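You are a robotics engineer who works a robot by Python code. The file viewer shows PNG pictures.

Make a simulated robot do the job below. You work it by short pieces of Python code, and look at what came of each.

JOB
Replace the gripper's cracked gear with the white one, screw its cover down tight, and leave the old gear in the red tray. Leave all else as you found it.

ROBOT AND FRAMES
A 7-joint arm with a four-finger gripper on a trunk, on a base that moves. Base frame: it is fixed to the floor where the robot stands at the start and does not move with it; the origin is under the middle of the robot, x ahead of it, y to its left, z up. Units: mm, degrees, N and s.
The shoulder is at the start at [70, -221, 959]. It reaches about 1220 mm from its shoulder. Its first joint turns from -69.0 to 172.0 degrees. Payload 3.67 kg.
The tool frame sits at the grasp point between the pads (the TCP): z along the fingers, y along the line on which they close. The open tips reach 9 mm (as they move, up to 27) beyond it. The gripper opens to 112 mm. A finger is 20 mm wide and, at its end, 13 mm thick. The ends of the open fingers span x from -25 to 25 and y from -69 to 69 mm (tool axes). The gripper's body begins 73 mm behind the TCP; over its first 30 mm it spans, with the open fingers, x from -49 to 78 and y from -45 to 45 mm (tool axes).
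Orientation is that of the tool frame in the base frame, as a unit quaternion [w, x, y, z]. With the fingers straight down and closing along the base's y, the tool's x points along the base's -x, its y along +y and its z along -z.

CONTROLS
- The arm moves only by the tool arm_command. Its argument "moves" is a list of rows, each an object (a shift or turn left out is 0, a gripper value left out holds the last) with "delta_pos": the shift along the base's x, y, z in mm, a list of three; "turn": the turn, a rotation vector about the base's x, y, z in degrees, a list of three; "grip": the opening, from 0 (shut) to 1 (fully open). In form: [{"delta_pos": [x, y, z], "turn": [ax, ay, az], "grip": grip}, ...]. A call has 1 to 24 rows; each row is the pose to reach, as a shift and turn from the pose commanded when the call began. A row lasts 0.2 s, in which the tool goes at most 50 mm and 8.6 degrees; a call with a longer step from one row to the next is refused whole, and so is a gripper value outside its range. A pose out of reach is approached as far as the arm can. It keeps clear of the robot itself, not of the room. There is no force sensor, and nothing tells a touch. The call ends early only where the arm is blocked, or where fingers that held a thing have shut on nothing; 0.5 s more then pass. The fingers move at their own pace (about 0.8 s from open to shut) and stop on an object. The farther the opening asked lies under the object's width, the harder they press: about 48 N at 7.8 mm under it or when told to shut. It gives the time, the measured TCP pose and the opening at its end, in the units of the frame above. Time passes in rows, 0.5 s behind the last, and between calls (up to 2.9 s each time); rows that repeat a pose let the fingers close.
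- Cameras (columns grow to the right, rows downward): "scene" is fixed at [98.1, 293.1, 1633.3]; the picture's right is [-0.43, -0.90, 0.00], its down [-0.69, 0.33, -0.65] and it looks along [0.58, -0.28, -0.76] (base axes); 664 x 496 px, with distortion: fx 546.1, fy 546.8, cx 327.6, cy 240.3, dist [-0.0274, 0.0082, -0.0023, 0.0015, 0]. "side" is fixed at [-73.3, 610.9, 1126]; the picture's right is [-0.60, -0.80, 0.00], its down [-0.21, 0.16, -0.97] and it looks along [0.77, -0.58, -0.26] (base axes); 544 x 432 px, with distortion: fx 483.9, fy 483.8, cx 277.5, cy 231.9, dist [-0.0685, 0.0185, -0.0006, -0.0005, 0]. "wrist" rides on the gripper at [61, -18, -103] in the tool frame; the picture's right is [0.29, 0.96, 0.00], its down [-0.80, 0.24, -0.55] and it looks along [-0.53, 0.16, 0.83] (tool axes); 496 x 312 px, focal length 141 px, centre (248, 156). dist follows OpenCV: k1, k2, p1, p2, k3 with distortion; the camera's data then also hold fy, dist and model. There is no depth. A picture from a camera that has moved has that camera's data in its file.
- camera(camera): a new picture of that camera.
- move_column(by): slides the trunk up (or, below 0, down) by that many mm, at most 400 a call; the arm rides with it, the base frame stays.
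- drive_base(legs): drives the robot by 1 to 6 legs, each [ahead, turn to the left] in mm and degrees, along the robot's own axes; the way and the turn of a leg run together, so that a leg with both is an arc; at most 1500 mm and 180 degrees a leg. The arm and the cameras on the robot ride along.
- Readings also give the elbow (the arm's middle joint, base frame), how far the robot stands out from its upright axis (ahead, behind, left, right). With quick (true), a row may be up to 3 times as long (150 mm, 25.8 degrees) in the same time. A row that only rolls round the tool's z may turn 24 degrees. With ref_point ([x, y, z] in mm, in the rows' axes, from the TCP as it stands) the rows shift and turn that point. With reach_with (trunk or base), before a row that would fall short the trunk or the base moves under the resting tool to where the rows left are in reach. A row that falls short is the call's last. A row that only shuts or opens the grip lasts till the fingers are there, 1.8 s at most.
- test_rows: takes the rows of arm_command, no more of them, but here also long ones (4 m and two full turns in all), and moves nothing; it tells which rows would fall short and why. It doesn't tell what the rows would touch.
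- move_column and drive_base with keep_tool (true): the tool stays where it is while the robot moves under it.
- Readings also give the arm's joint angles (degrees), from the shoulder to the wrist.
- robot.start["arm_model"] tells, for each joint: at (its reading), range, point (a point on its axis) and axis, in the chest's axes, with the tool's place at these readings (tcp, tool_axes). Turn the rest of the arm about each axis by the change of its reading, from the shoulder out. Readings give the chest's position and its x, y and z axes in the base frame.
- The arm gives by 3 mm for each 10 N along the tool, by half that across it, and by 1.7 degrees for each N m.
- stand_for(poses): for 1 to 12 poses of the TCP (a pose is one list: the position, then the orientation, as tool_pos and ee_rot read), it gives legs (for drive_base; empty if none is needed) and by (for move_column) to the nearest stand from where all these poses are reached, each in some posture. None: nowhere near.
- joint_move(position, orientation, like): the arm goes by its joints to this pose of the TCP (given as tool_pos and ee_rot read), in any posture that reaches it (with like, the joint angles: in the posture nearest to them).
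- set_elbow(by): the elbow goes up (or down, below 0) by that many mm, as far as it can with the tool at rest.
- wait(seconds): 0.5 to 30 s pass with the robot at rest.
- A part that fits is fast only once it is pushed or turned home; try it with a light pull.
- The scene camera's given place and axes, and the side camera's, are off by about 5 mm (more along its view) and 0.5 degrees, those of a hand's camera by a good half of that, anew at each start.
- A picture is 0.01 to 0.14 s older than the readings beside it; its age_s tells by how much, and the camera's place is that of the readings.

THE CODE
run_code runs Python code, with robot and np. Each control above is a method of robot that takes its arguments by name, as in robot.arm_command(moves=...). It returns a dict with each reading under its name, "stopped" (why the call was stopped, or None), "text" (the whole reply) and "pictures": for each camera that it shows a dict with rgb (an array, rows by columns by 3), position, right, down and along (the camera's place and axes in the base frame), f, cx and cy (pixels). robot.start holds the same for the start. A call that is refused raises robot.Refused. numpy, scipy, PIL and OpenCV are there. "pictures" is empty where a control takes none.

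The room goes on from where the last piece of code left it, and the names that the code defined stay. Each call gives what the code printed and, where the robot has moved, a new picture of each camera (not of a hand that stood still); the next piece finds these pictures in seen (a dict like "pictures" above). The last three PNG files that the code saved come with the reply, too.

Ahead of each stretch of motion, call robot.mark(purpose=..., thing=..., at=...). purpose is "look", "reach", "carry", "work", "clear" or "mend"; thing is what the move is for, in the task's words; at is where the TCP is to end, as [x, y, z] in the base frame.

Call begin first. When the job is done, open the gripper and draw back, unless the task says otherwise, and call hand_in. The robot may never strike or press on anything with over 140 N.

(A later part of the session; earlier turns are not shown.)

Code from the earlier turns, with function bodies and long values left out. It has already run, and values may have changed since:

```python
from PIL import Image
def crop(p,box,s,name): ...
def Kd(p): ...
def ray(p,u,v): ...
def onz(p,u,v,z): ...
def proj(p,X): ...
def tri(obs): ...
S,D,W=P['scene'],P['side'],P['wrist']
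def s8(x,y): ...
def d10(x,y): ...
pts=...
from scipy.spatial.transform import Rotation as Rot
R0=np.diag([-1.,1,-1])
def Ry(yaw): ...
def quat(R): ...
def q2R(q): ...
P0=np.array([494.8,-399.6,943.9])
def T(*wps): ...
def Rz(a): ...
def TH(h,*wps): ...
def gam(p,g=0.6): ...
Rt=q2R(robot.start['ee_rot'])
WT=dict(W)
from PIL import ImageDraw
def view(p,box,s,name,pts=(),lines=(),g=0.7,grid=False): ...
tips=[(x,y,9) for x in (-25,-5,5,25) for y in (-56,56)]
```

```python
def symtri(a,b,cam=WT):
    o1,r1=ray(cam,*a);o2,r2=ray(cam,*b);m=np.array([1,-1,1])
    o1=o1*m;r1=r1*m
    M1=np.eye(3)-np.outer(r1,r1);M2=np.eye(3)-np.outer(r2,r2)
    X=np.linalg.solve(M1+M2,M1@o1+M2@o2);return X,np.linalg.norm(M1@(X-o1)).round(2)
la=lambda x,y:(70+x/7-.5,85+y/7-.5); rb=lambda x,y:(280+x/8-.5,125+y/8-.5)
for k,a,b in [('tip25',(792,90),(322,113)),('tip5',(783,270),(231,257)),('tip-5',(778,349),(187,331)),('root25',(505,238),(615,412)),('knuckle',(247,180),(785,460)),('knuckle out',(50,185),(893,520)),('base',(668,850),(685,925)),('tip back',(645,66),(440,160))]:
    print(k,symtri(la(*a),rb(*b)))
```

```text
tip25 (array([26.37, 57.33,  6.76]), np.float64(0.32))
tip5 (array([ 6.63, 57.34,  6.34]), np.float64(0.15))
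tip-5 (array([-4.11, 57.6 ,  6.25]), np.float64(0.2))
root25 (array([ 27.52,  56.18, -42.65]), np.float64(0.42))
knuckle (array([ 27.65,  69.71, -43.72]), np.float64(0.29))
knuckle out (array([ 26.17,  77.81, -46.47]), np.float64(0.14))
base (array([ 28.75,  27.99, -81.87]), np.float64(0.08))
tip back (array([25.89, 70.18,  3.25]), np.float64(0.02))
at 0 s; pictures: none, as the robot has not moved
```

```python
LOG=[]
def rec(r,tag=''):
    pics=r.get('pictures') or {}
    pics=dict(pics)
    for c in ('wrist','scene','side'):
        if c not in pics: pics[c]=robot.camera(camera=c)['pictures'][c]
    e=dict(tag=tag,p=np.array(r['tool_pos'],float),R=q2R(r['ee_rot']),w=r['grip_width'],j=r['joint angles'],**pics)
    LOG.append(e)
    rv=Rot.from_matrix(e['R']@R0.T).as_euler('zyx',degrees=True)
    print(len(LOG)-1,tag,'t',r['clock'],'p',e['p'],'yaw,ry,rx',rv,'w',e['w'],'stop',r['stopped'],'j',r['joint angles'])
    return e
rec(robot.start,'start')
robot.mark(purpose='reach',thing="the gripper's cover nut",at=[632,-77,944])
r=robot.drive_base(legs=[[0,32]])
print(r['text']); e=rec(r,'turned')
```

```text
0 start t 0.0 p [ 494.8 -399.6  943.9] yaw,ry,rx [ 0.11 -0.11  0.  ] w 111.9 stop None j [169.6, -7.9, -29.5, 128.1, 16.2, -47.7, -39.3]
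clock: 2.3
tool_pos: [631.5, -80.9, 944.7]
ee_rot: [0.001, -0.272, 0.962, 0.0]
grip_width: 111.9
joint angles: [169.6, -7.9, -29.4, 128.1, 16.2, -47.7, -39.2]
elbow: [251.4, -42.2, 1462.6]
trunk travel left (down, up): [-407.0, 433.0]
robot x, y, heading: [-0.4, 1.3, 31.5]
stands out: [565.0, 280.0, 300.0, 478.0]
chest position: [-1.2, -0.3, 959.1]
chest axes: [[0.852, 0.5236, -0.0001], [-0.5236, 0.852, 0.0002], [0.0002, -0.0001, 1.0]]
1 turned t 2.3 p [631.5 -80.9 944.7] yaw,ry,rx [31.58 -0.11  0.03] w 111.9 stop None j [169.6, -7.9, -29.4, 128.1, 16.2, -47.7, -39.2]
at 2 s; pictures: scene, wrist, side
```

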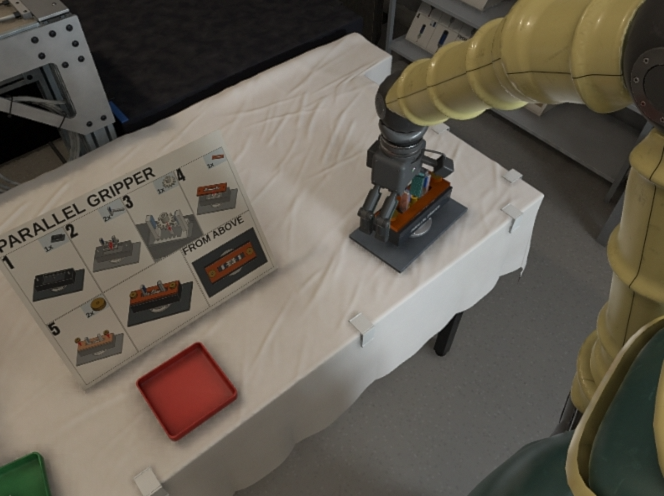

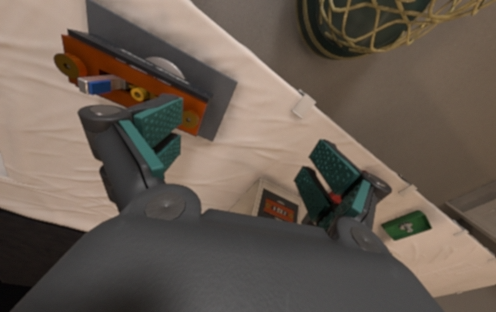

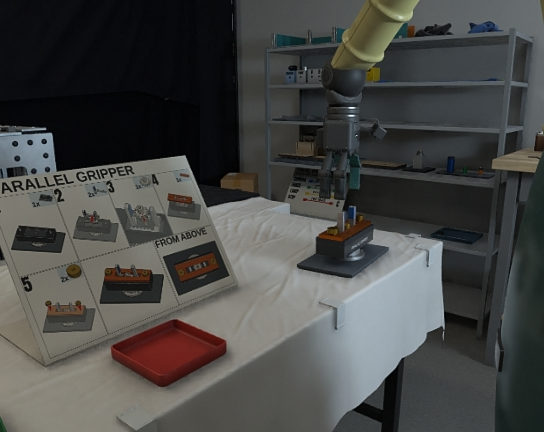

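```python
W1=LOG[1]['wrist']
G={k:tri([s8(*a),d10(*b)])[0] for k,(a,b) in pts.items()}
view(W1,(45,0,245,150),7,'a.png',list(G.values())); view(W1,(370,195,450,255),14,'b.png')
print(onz(W1,406,227,750))
```

```text
[485.56 667.06 750.  ]
at 2 s; pictures: a.png, b.png
```

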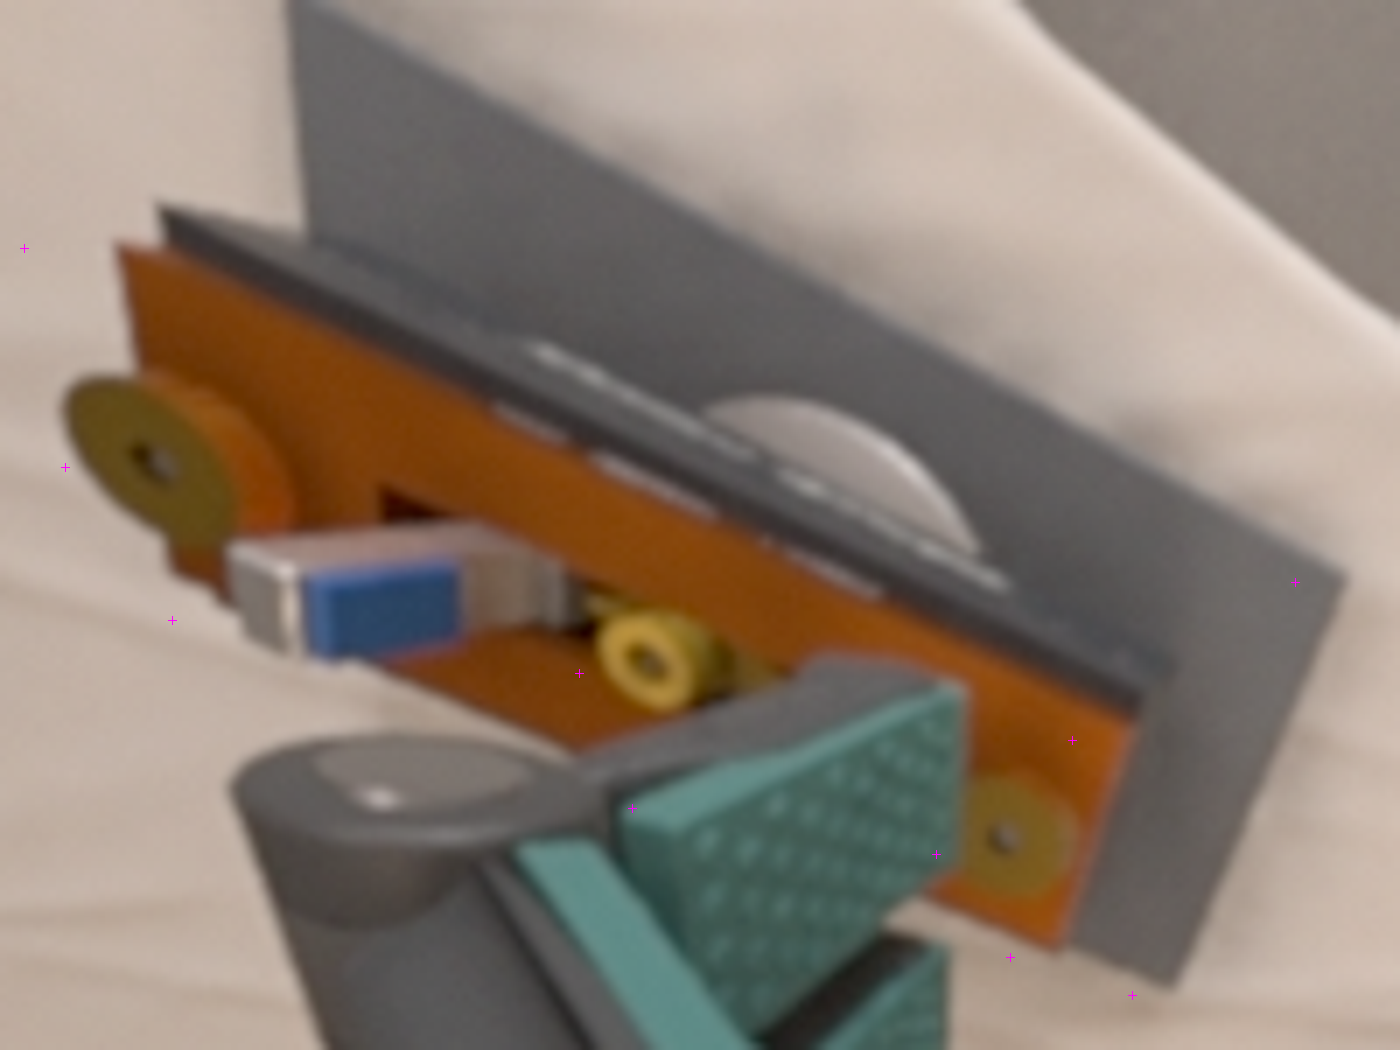

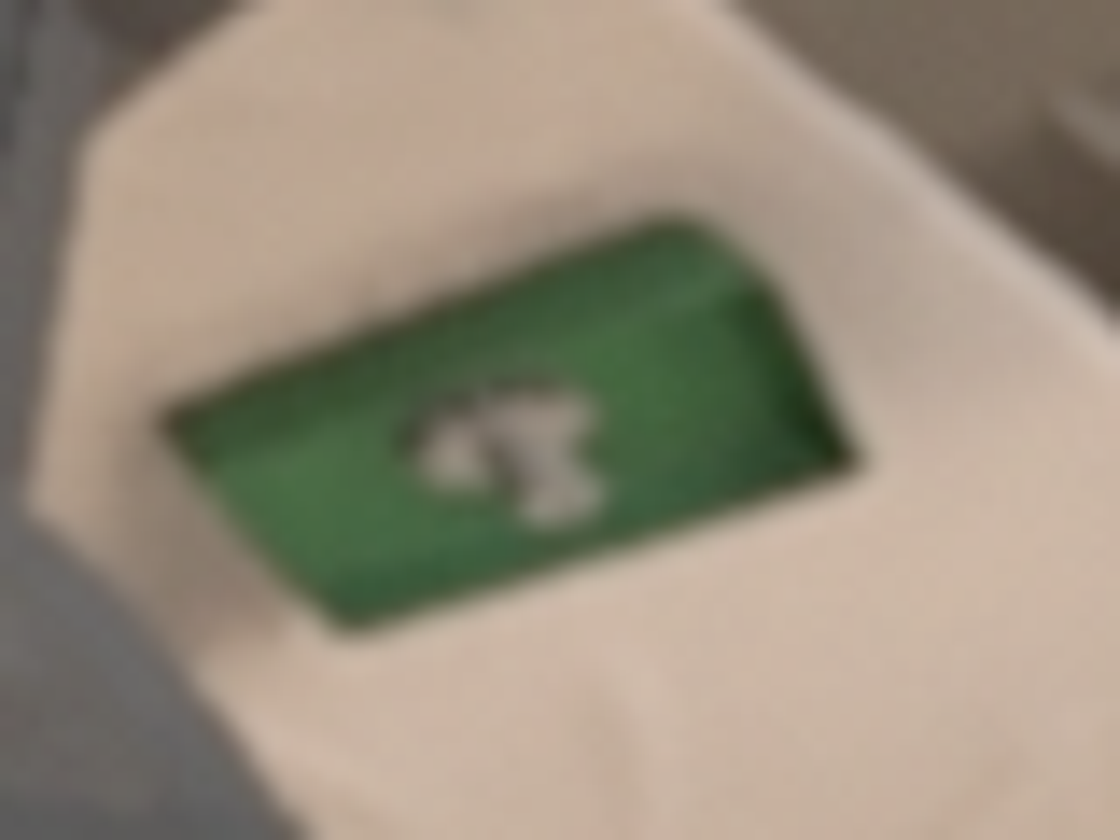

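```python
from scipy.optimize import least_squares
for e in LOG:
    w=e['wrist'];print(e['R'].T@(w['position']-e['p']), (e['R'].T@w['along']).round(4).tolist())
OBS=[] # (cam, idx, name, u, v, sigma)
def add(cam,i,box,s,d,sig=0.5):
    for k,(x,y) in d.items(): OBS.append((cam,i,k,box[0]+x/s-.5,box[1]+y/s-.5,sig))
nm={'plate far-left':'pFL','plate near-left':'pNL','plate near-right':'pNR','nutL top':'nL','nutR top':'nR','cover FL':'cFL','cover NL':'cNL','cover NR':'cNR','hub':'hub'}
add('scene',0,(340,150),8,{nm[k]:pts[k][0] for k in nm}); add('side',0,(285,190),10,{nm[k]:pts[k][1] for k in nm})
add('wrist',1,(45,0),7,{'nR':(153,461),'nL':(1004,838),'hub':(648,660),'cNR':(114,241),'cNL':(1140,725),'cFL':(1058,953),'cFR':(170,569),'pNL':(1346,578),'pFL':(1174,991)})
add('wrist',0,(70,85),7,{('T',25,-56):(792,90),('T',5,-56):(783,270),('T',-5,-56):(778,349)})
add('wrist',0,(280,125),8,{('T',25,56):(322,113),('T',5,56):(231,257),('T',-5,56):(187,331),('T',-25,56):(108,443)})
add('scene',0,(540,110),8,{('T',25,-56):(655,765),('T',5,-56):(592,712),('T',25,56):(258,925)},1)
add('side',0,(455,90),10,{('T',25,-56):(533,948),('T',5,-56):(458,936),('T',-5,-56):(420,928),('T',-25,-56):(340,917),('T',25,56):(270,1005)},1)
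CT0=np.array([60.63,-17.48,-102.62]); CR0=np.array([WT['right'],WT['down'],WT['along']]).T
CR0=Rot.from_matrix(CR0).as_matrix()
PR={'cx':(742,50),'cy':(-213,50),'th':(20.5,10),'zp':(752,30),'pl':(120,20),'pw':(70,20),'zc':(827,30),'cl':(90,20),'cw':(29,10),'zn':(843,30),'nd':(75,10),'zh':(837,30),'tz':(8.5,1.),'ty':(0,.3),'cox':(0,.4),'coy':(0,.4)}
def M2W(m,q): # model frame: x away from robot, y to the left along the long axis
    return np.array([m['cx'],m['cy'],0])+np.array(q,float)@Rz(m['th']).T
def mpoint(m,k):
    sg={'F':1,'N':-1,'L':1,'R':-1}
    if k[0]=='p': return M2W(m,(sg[k[1]]*m['pw'],sg[k[2]]*m['pl'],m['zp']))
    if k[0]=='c': return M2W(m,(sg[k[1]]*m['cw']+m['cox'],sg[k[2]]*m['cl']+m['coy'],m['zc']))
    if k[0]=='n': return M2W(m,(0,sg[k[1]]*m['nd'],m['zn']))
    if k=='hub': return M2W(m,(0,0,m['zh']))
    return EXTRA[k](m)
EXTRA={}
def rv(v): return Rot.from_rotvec(np.radians(v)).as_matrix()
def camof(cam,i,C,N=None):
    p=dict(LOG[i][cam]); R=np.array([p['right'],p['down'],p['along']]).T; c=C[cam]
    o=np.array(p['position'],float)+R@c[:3]; R=R@rv(c[3:6])
    if cam=='wrist' and N is not None and i in N:
        n=N[i]; Q=rv(n[3:]); o=LOG[i]['p']+Q@(o-LOG[i]['p'])+n[:3]; R=Q@R
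    p['position']=o;p['right'],p['down'],p['along']=R.T
    if cam=='wrist': p['cx']=p['cx']+c[6];p['cy']=p['cy']+c[6];p['f']=p['f']*(1+c[7]/100)
    return p
def BA(verbose=True,sn=(.25,.07)):
    global MM,CC,NN
    keys=list(PR); vs=sorted({o[1] for o in OBS if o[0]=='wrist'})
    x0=np.r_[[PR[k][0] for k in keys],np.zeros(6),-.5,0,np.zeros(12+6*len(vs))]
    sg=np.r_[[PR[k][1] for k in keys],[2,2,3,.3,.3,.3,.4,.3],[4,4,8,.4,.4,.4]*2,([sn[0]]*3+[sn[1]]*3)*len(vs)]
    def un(x):
        n=len(keys);return dict(zip(keys,x)),{'wrist':x[n:n+8],'scene':x[n+8:n+14],'side':x[n+14:n+20]},{v:x[n+20+6*j:n+26+6*j] for j,v in enumerate(vs)}
    def res(x):
        m,C,N=un(x);out=[];cs={}
        for cam,i,k,u,v,s in OBS:
            if (cam,i) not in cs: cs[cam,i]=camof(cam,i,C,N)
            c=cs[cam,i]
            if k[0]=='T':
                q=np.array([k[1],k[2]+np.sign(k[2])*m['ty'],m['tz'] if len(k)<4 else m[k[3]]])
                X=LOG[i]['p']+LOG[i]['R']@q
                if cam=='wrist': c=camof(cam,i,C)
            else: X=mpoint(m,k)
            out.append((proj(c,X)[0]-(u,v))/s)
        return np.r_[np.ravel(out),(x-x0)/sg]
    s=least_squares(res,x0,x_scale=sg,loss='soft_l1',f_scale=2); MM,CC,NN=un(s.x)
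    sd=np.sqrt(np.diag(np.linalg.inv(s.jac.T@s.jac)))
    if verbose:
        print({k:(round(float(MM[k]),2),round(float(sd[j]),2)) for j,k in enumerate(keys)});print(CC,sd[len(keys):len(keys)+8])
        rr=s.fun[:2*len(OBS)].reshape(-1,2);print('rms',rr.std().round(2),[(o[:3],(a*o[5]).round(1)) for o,a in zip(OBS,rr) if np.abs(a).max()>2])
BA()
print(mpoint(MM,'nL'),mpoint(MM,'nR'))
```

```text
[  60.63  -17.48 -102.62] [-0.5299, 0.1577, 0.8333]
[  62.05  -18.26 -103.61] [-0.5303, 0.1594, 0.8327]
{'cx': (732.72, 1.35), 'cy': (-204.16, 0.93), 'th': (21.41, 0.19), 'zp': (750.67, 2.21), 'pl': (119.32, 0.84), 'pw': (68.93, 0.53), 'zc': (821.56, 1.97), 'cl': (91.04, 0.69), 'cw': (28.78, 0.36), 'zn': (837.57, 1.93), 'nd': (75.53, 0.67), 'zh': (829.56, 2.05), 'tz': (7.92, 0.98), 'ty': (0.21, 0.27), 'cox': (0.08, 0.31), 'coy': (0.12, 0.35)}
{'wrist': array([-0.93,  0.01,  4.3 ,  0.22,  0.12, -0.05, -0.47,  0.09]), 'scene': array([-1.55,  2.75, -0.73, -0.54, -0.1 , -0.05]), 'side': array([ 1.2 ,  1.66,  5.4 , -0.33, -0.04,  0.24])} [0.65 0.78 1.08 0.24 0.23 0.14 0.37 0.3 ]
rms 0.61 [(('wrist', 1, 'cNL'), array([-1. ,  1.1]))]
[ 705.15 -133.84  837.57] [ 760.29 -274.48  837.57]
at 2 s; pictures: none, as the robot has not moved
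```

```python
CMD={'p':np.array([631.0,-81.3,944.4]),'yaw':31.57,'w':112.}
def tipz(w): return 8.5+np.sqrt(56**2-(w/2-15.5)**2)-38.4
def mkrows(wps,v=45,om=22,blend=True):
    # wps: list of (pos,yaw,width); returns rows along the polyline, eased at the end
    cur=np.r_[CMD['p'],CMD['yaw'],CMD['w']];out=[]
    for wp in wps:
        t=np.r_[wp[0],wp[1],wp[2]];vv=wp[3] if len(wp)>3 else v
        n=max(1,int(np.ceil(max(np.linalg.norm(t[:3]-cur[:3])/vv,abs(t[3]-cur[3])/om)-1e-6)))
        out+=[cur+(t-cur)*(k+1)/n for k in range(n)];cur=t
    return out
def torows(out): return [{'delta_pos':[float(a) for a in q[:3]-CMD['p']],'turn':[0,0,float(q[3]-CMD['yaw'])],'grip':float(np.clip(q[4]/112,0,1))} for q in out]
def run(out,tag=''):
    assert len(out)<=24,len(out)
    r=robot.arm_command(moves=torows(out))
    q=out[-1];CMD.update(p=q[:3].copy(),yaw=float(q[3]),w=float(q[4]))
    e=rec(r,tag);e['cmd']=q.copy()
    w=e['wrist'];Rc=np.array([w['right'],w['down'],w['along']]).T;Rt=Rc@CR0.T
    e['pc']=w['position']-Rt@np.array([61.2,-17.9,-103.1]);e['ec']=Rot.from_matrix(Rt@R0.T).as_euler('zyx',degrees=True)
    print('   cmd',q,'read-cmd',e['p']-q[:3],'cam-cmd',e['pc']-q[:3],'cam eul',e['ec'])
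    if r['stopped']: print(r['text'])
    return e
def go(*wps,tag='',**k): return run(mkrows(wps,**k),tag)
robot.mark(purpose='reach',thing="the cover's left nut",at=[705,-134,853])
try: go(([697,-122,922],-68.6,46),tag='way to nut L')
except robot.Refused as x:
    print('refused',x); go(([697,-122,922],-68.6,46),om=8.5,tag='way to nut L')
```

```text
refused row 1 steps farther than a row can; nothing moved
2 way to nut L t 5.1 p [ 696.6 -122.6  922.2] yaw,ry,rx [-68.49   0.    -0.  ] w 46.3 stop None j [153.0, -14.2, -45.4, 121.3, 36.0, -54.0, 37.6]
   cmd [ 697.  -122.   922.   -68.6   46. ] read-cmd [-0.4 -0.6  0.2] cam-cmd [ 0.66 -0.76 -0.79] cam eul [-68.48  -0.03   0.01]
at 5 s; pictures: scene, wrist, side
```

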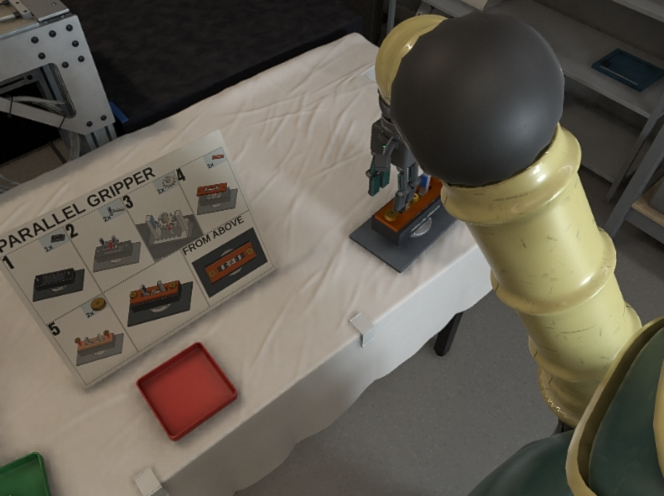

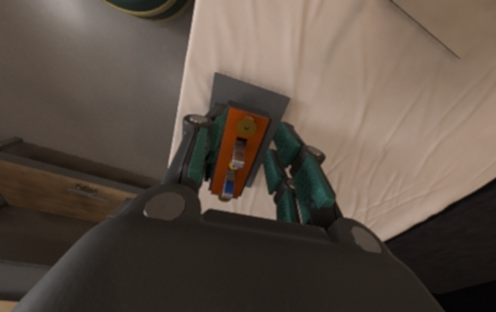

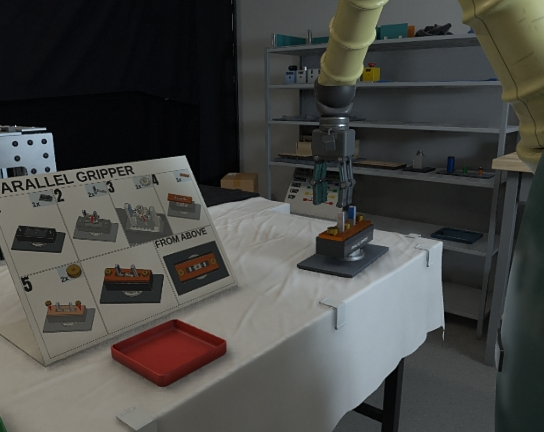

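```python
def circ(c,r,n=24): return np.array(c)+r*np.c_[np.cos(np.linspace(0,2*np.pi,n+1)),np.sin(np.linspace(0,2*np.pi,n+1)),np.zeros(n+1)]
def C(i,cam='wrist'): return camof(cam,i%len(LOG),CC,NN)
allp=lambda:[mpoint(MM,k) for k in ('pFL','pNL','pNR','pFR','cFL','cNL','cNR','cFR','nL','nR','hub')]
view(C(2),(195,65,310,210),9,'a.png',allp())
```

```text
at 5 s; pictures: a.png
```

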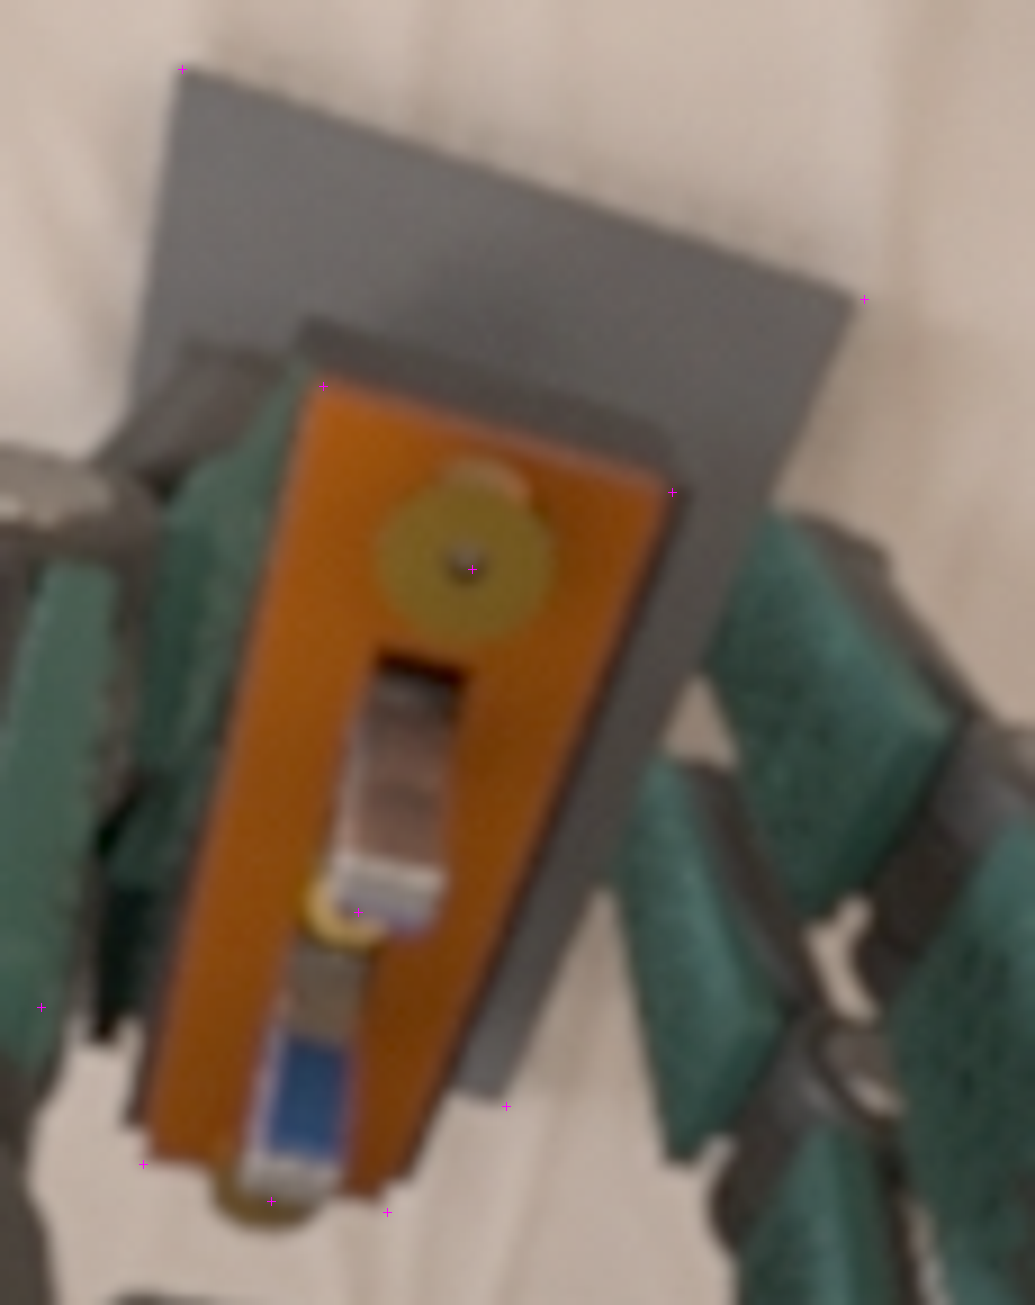

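```python
CTm=np.array([61.2,-17.9,-103.1])
def best(e):
    w=e['wrist'];Rc=Rot.from_matrix(np.array([w['right'],w['down'],w['along']]).T).as_matrix();Rt=Rc@CR0.T
    R=Rot.from_matrix([Rt,e['R']]).mean().as_matrix()
    return (w['position']-R@CTm+e['p'])/2,R
def camof(cam,i,C,N=None):
    e=LOG[i];p=dict(e[cam]); c=C[cam]
    if cam=='wrist':
        if 'bp' not in e: e['bp'],e['bR']=best(e)
        tp,tR=e['bp'],e['bR']
        if N is not None and i in N: tp=tp+N[i][:3];tR=rv(N[i][3:])@tR
        o=tp+tR@CTm;R=tR@CR0
    else: o=np.array(p['position'],float);R=np.array([p['right'],p['down'],p['along']]).T
    o=o+R@c[:3]; R=R@rv(c[3:6])
    p['position']=o;p['right'],p['down'],p['along']=R.T
    if cam=='wrist': p['cx']=p['cx']+c[6];p['cy']=p['cy']+c[6];p['f']=p['f']*(1+c[7]/100)
    return p
for e in LOG:
    e['bp'],e['bR']=best(e); e['p_read']=e['p']; e['p']=e['bp'];e['R']=e['bR']
PR.update(jL=(39,8),jR=(39,8),jw=(7,3),zj=(868,10),jt=(8,3))
for s_,sg_ in (('L',1),('R',-1)):
  for f_,fg in (('F',1),('N',-1)):
    EXTRA['jo'+f_+s_]=lambda m,s_=s_,sg_=sg_,fg=fg:M2W(m,(fg*m['jw'],sg_*m['j'+s_],m['zj']))
    EXTRA['ji'+f_+s_]=lambda m,s_=s_,sg_=sg_,fg=fg:M2W(m,(fg*m['jw'],sg_*(m['j'+s_]-m['jt']),m['zj']))
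add('wrist',2,(195,65),9,{'pNL':(180,62),'pFL':(857,297),'pFR':(500,1103),'cNL':(315,378),'cFL':(672,490),'cNR':(143,1157),'cFR':(381,1202),'nL':(464,565),'joNL':(330,853),'joFL':(445,877),'joNR':(241,1188),'joFR':(331,1205)})
add('wrist',1,(45,0),7,{'joNR':(226,541),'joFR':(243,637),'jiNR':(296,565),'jiFR':(302,658)})
add('scene',0,(340,150),8,{'joFL':(498,322),'joNL':(545,353)},.7); add('side',0,(285,190),10,{'joFL':(527,218),'joNL':(587,223)},.7)
BA(sn=(.35,.07));print(mpoint(MM,'nL'),mpoint(MM,'nR'))
nl=mpoint(MM,'nL');nr=mpoint(MM,'nR')
L=lambda:[circ(nl,14),circ(nr,14),circ(nl-[0,0,16],14),circ(nr-[0,0,16],14),circ(mpoint(MM,'hub'),9)]
view(C(2),(220,90,280,150),16,'a.png',allp()+[mpoint(MM,k) for k in EXTRA],L());view(C(1),(45,20,215,150),8,'b.png',allp()+[mpoint(MM,k) for k in EXTRA],L())
```

```text
{'cx': (731.14, 0.69), 'cy': (-203.12, 0.61), 'th': (21.33, 0.17), 'zp': (751.64, 1.74), 'pl': (118.68, 0.66), 'pw': (68.49, 0.42), 'zc': (822.24, 1.58), 'cl': (90.38, 0.52), 'cw': (28.75, 0.3), 'zn': (838.43, 1.55), 'nd': (74.83, 0.5), 'zh': (830.42, 1.69), 'tz': (7.95, 0.97), 'ty': (0.34, 0.28), 'cox': (0.24, 0.28), 'coy': (0.11, 0.34), 'jL': (37.51, 0.78), 'jR': (37.86, 0.69), 'jw': (7.92, 0.24), 'zj': (868.03, 1.48), 'jt': (8.56, 0.46)}
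{'wrist': array([-0.97,  0.4 ,  4.9 ,  0.31,  0.21,  0.02, -0.58, -0.01]), 'scene': array([-1.4 ,  1.95,  1.3 , -0.62, -0.09, -0.07]), 'side': array([ 1.52,  1.48,  8.  , -0.32, -0.02,  0.28])} [0.51 0.65 1.08 0.16 0.19 0.12 0.31 0.28]
rms 0.63 [(('wrist', 2, 'joNL'), array([1.3, 0.2]))]
[ 703.92 -133.42  838.43] [ 758.35 -272.82  838.43]
at 5 s; pictures: a.png, b.png
```

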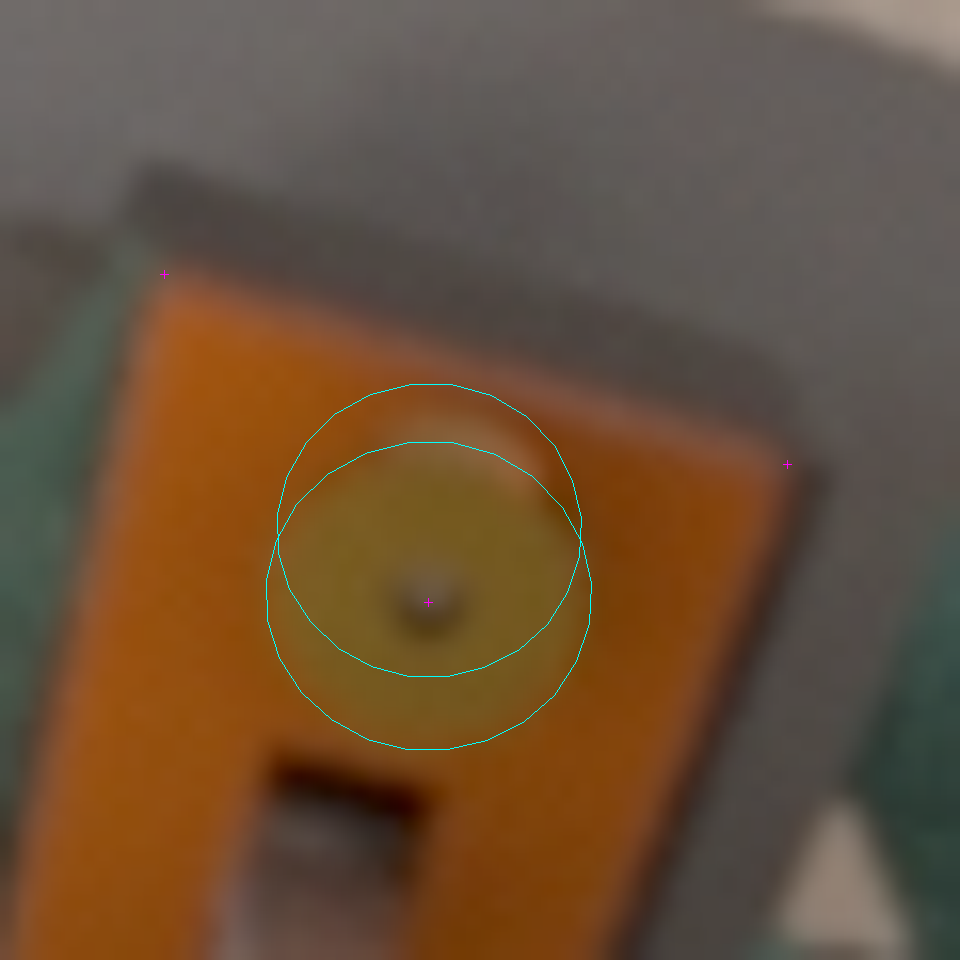

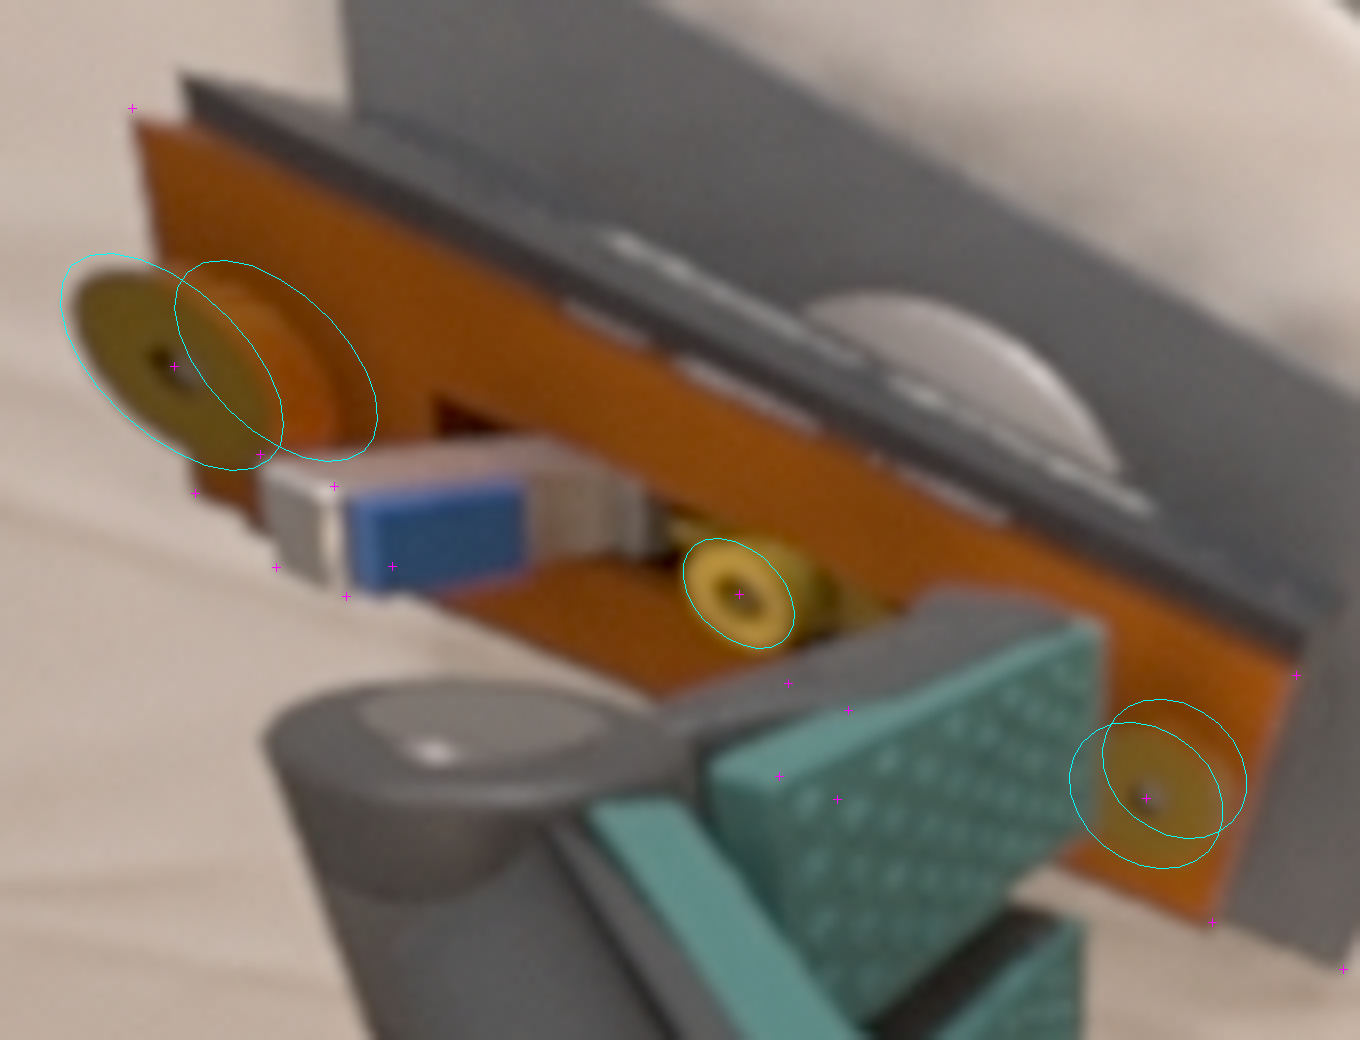

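```python
def mkrows(wps,v=45,om=22.5):
    cur=np.r_[CMD['p'],CMD['yaw'],CMD['w']];out=[]
    for wp in wps:
        t=np.r_[wp[0],wp[1],wp[2]];vv=wp[3] if len(wp)>3 else v
        d=np.linalg.norm(t[:3]-cur[:3]);o=om if d<1e-6 else min(om,8.5)
        n=max(1,int(np.ceil(max(d/vv,abs(t[3]-cur[3])/o)-1e-6)))
        out+=[cur+(t-cur)*(k+1)/n for k in range(n)];cur=t
    return out
_run=run
def run(out,tag=''):
    e=_run(out,tag); e['bp'],e['bR']=best(e); e['p_read']=e['p']; e['p']=e['bp'];e['R']=e['bR']; print('   best-cmd',e['p']-e['cmd'][:3]); return e
CMD['p']=CMD['p']+[0,-.4,-.1]
go(([704,-133.4,901],-158.6,36),([704,-133.4,856],-158.6,36,16),tag='around nut L')
view(C(-1),(150,60,400,230),5,'a.png',allp()+[mpoint(MM,k) for k in EXTRA],[circ(nl,13)])
```

```text
3 around nut L t 8.4 p [ 704.3 -134.5  855.2] yaw,ry,rx [-158.57    0.27    0.18] w 37.2 stop None j [148.4, -10.3, -44.0, 123.1, 40.6, -47.2, 123.4]
   cmd [ 704.  -133.4  856.  -158.6   36. ] read-cmd [ 0.3 -1.1 -0.8] cam-cmd [-1.36 -0.68 -1.32] cam eul [-158.64    0.21    0.16]
   best-cmd [-0.54 -0.89 -1.05]
at 8 s; pictures: scene, wrist, side, a.png
```

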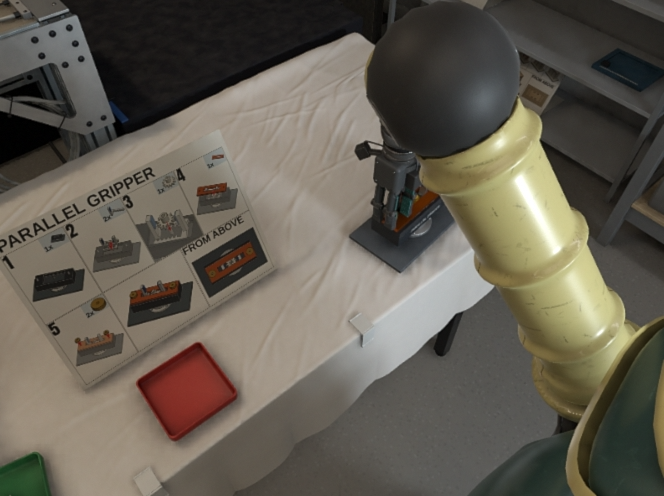

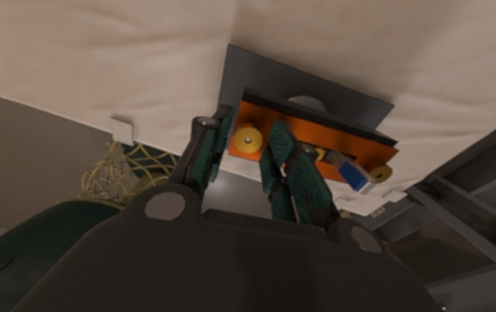

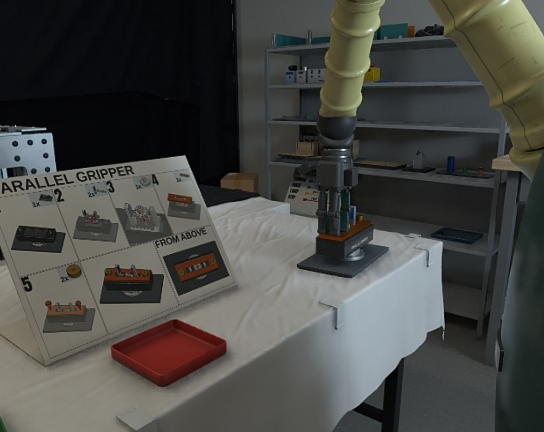

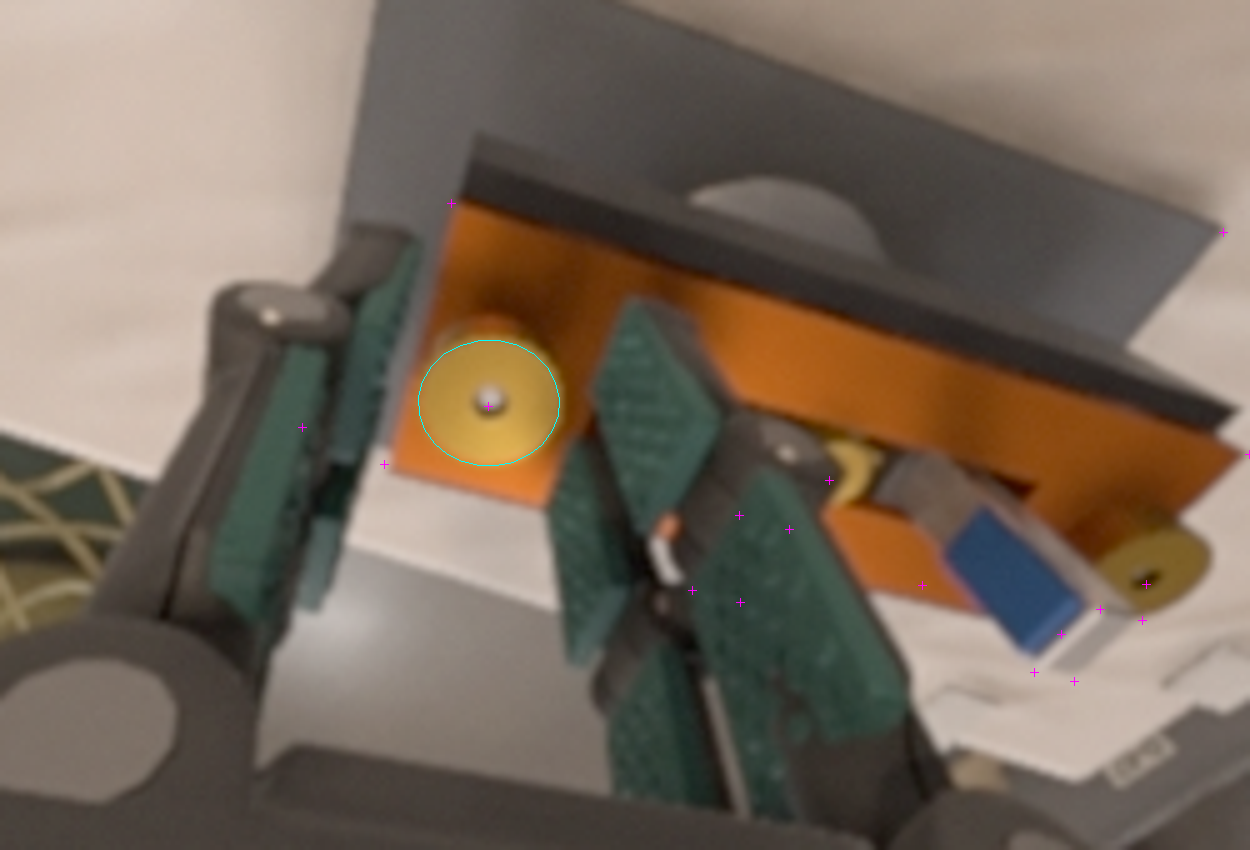

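```python
view(C(3),(205,35,305,170),9,'a.png');view(C(3),(320,90,410,200),10,'b.png')
rs=[robot.camera(camera='wrist') for _ in range(2)]
print([ (r.get('tool_pos'),r['pictures']['wrist']['position']) for r in rs])
```

```text
[(None, array([753.5, -95.4, 957.7])), (None, array([753.5, -95.4, 957.7]))]
at 8 s; pictures: a.png, b.png
```

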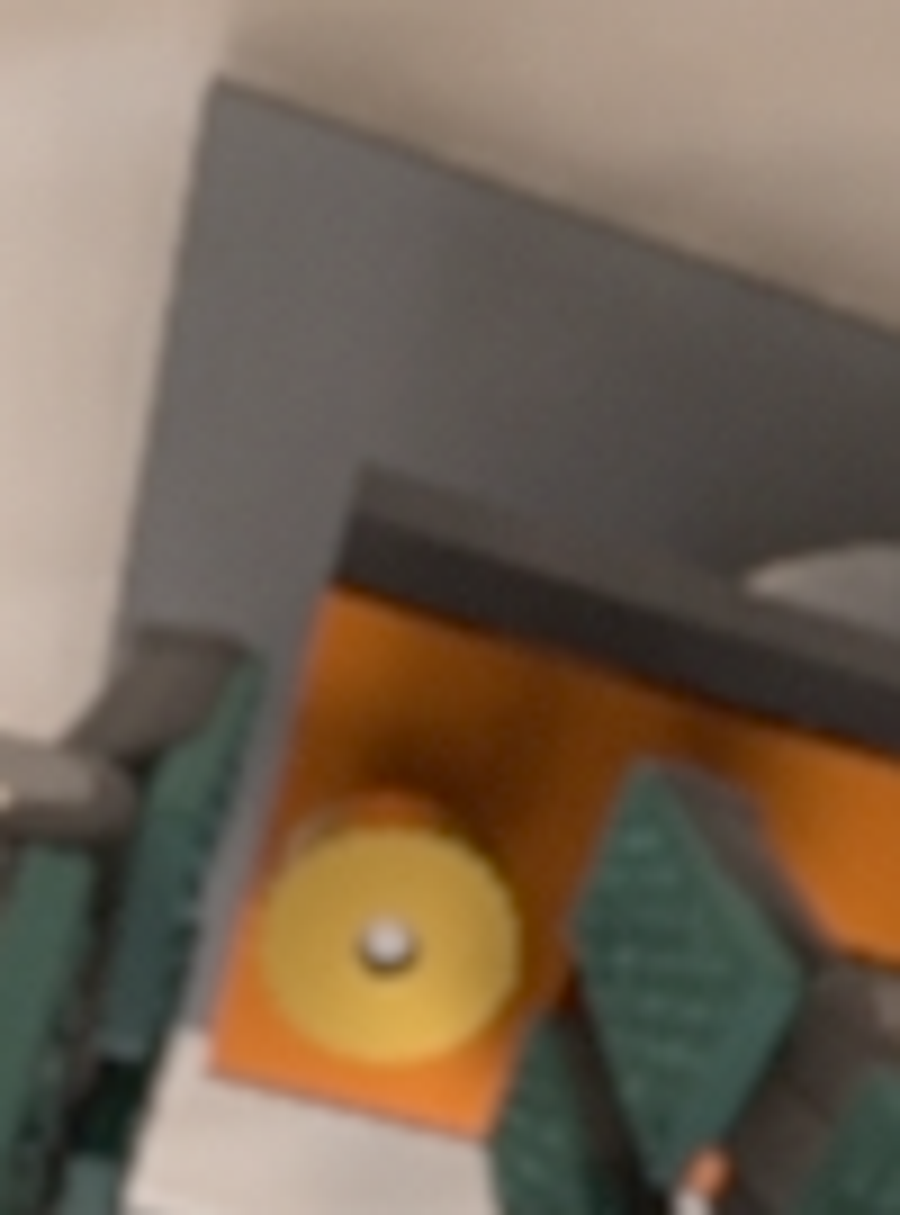

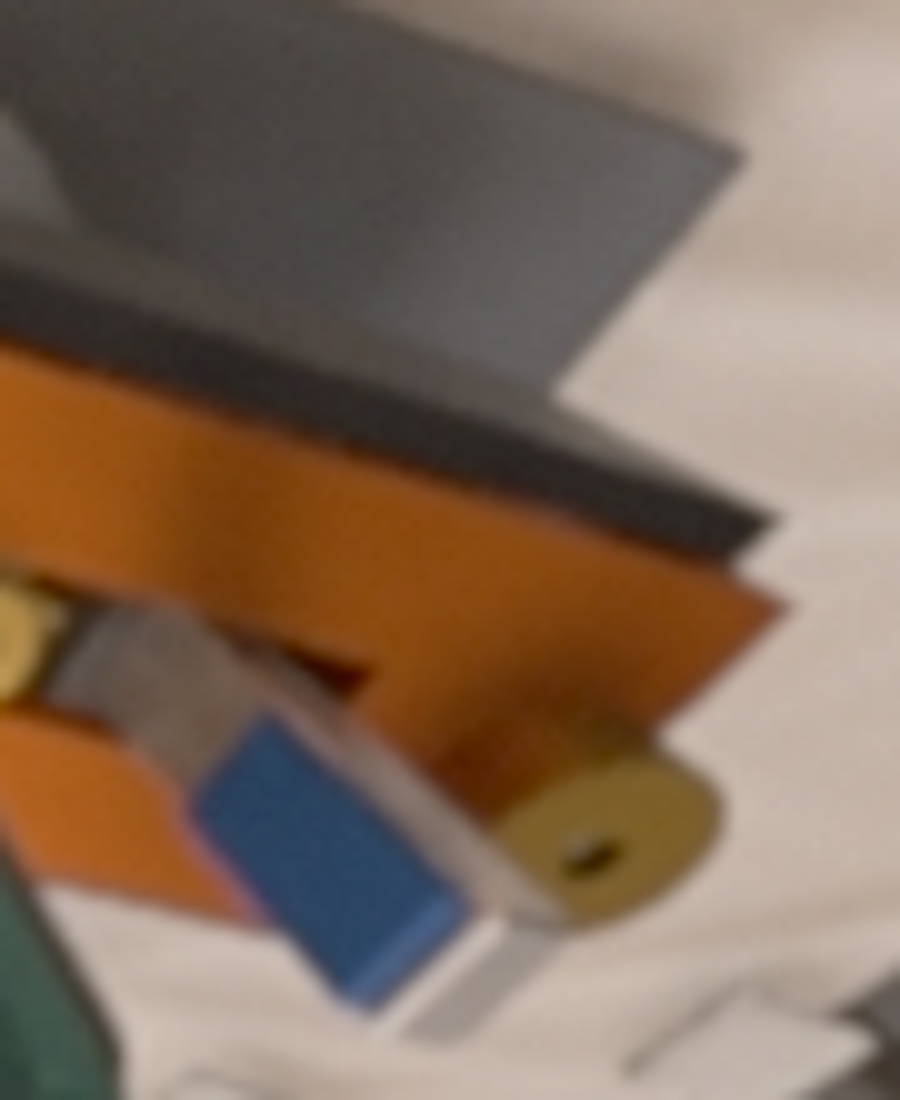

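```python
PR['tz2']=(26.3,1.)
add('wrist',3,(205,35),9,{'pFL':(213,78),'cFL':(323,597),'cNL':(205,1075),'nL':(387,947),('T',25,-18.3,'tz2'):(268,652),('T',25,18.3,'tz2'):(633,760),('T',5,18.3,'tz2'):(567,925),('T',-5,18.3,'tz2'):(535,1015)})
add('wrist',3,(320,90),10,{'pFR':(748,152),'cFR':(797,606),'nR':(592,858),'joFR':(572,928),'joNR':(455,1045),'jiFR':(492,912),'jiNR':(378,1030)})
BA(sn=(.35,.07));nl=mpoint(MM,'nL');nr=mpoint(MM,'nR');print(nl,nr,NN[3])
print('nut in tool',LOG[3]['R'].T@(nl-LOG[3]['p']-NN[3][:3]))
```

```text
{'cx': (731.57, 0.39), 'cy': (-203.44, 0.44), 'th': (21.39, 0.14), 'zp': (750.41, 1.19), 'pl': (118.94, 0.49), 'pw': (68.91, 0.34), 'zc': (821.64, 1.08), 'cl': (90.29, 0.4), 'cw': (28.8, 0.23), 'zn': (837.1, 1.05), 'nd': (75.16, 0.37), 'zh': (829.28, 1.27), 'tz': (8.35, 0.77), 'ty': (0.52, 0.24), 'cox': (-0.13, 0.22), 'coy': (0.22, 0.3), 'jL': (37.23, 0.71), 'jR': (38.31, 0.53), 'jw': (7.58, 0.18), 'zj': (866.58, 0.97), 'jt': (8.5, 0.37), 'tz2': (25.88, 0.8)}
{'wrist': array([-0.92,  0.23,  4.7 ,  0.27,  0.25,  0.09, -0.44,  0.11]), 'scene': array([-1.32,  2.11,  1.2 , -0.64, -0.1 , -0.1 ]), 'side': array([ 1.7 ,  1.56,  7.23, -0.37, -0.03,  0.22])} [0.39 0.53 0.96 0.14 0.12 0.11 0.27 0.28]
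rms 0.74 [(('wrist', 1, 'cNL'), array([-1.1,  0.6])), (('wrist', 2, 'joNL'), array([1.6, 0.3])), (('wrist', 3, 'cNL'), array([-0.4, -1.4]))]
[ 704.16 -133.46  837.1 ] [ 758.98 -273.43  837.1 ] [-0.03  0.11  0.1  -0.01  0.   -0.03]
nut in tool [ 1.   -0.33 17.95]
at 8 s; pictures: none, as the robot has not moved
```

```python
CMD['p']=CMD['p']+[-.4,-.7,-.7]
gL=np.array([704.1,-133.5,855.5])
robot.mark(purpose='work',thing="the cover's left nut",at=list(gL))
go((gL,-158.6,33),(gL,-158.6,14),tag='grip nut L')
go((gL,-68.6,14),tag='nut L 90')
show=lambda i,n,box=(170,50,340,220),s=6:view(C(i),box,s,n,allp()+[mpoint(MM,k) for k in EXTRA],[circ(nl,13),circ(nr,13)])
show(-2,'a.png');show(-1,'b.png')
```

```text
4 grip nut L t 9.4 p [ 705.2 -133.3  855.2] yaw,ry,rx [-158.57   -0.13   -0.09] w 22.3 stop None j [148.4, -10.6, -44.0, 123.2, 40.7, -46.8, 123.4]
   cmd [ 704.1 -133.5  855.5 -158.6   14. ] read-cmd [ 1.1  0.2 -0.3] cam-cmd [-0.32  1.02 -0.99] cam eul [-158.55   -0.06   -0.08]
   best-cmd [ 0.42  0.61 -0.66]
5 nut L 90 t 10.6 p [ 705.1 -133.3  855.4] yaw,ry,rx [-68.24   0.13  -0.19] w 21.8 stop None j [160.5, 5.2, -30.6, 123.0, 8.6, -37.9, 62.5]
   cmd [ 704.1 -133.5  855.5  -68.6   14. ] read-cmd [ 1.   0.2 -0.1] cam-cmd [-1.38 -0.42 -0.51] cam eul [-68.23   0.11  -0.3 ]
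   best-cmd [-0.2  -0.07 -0.33]
at 11 s; pictures: scene, wrist, side, a.png, b.png
```

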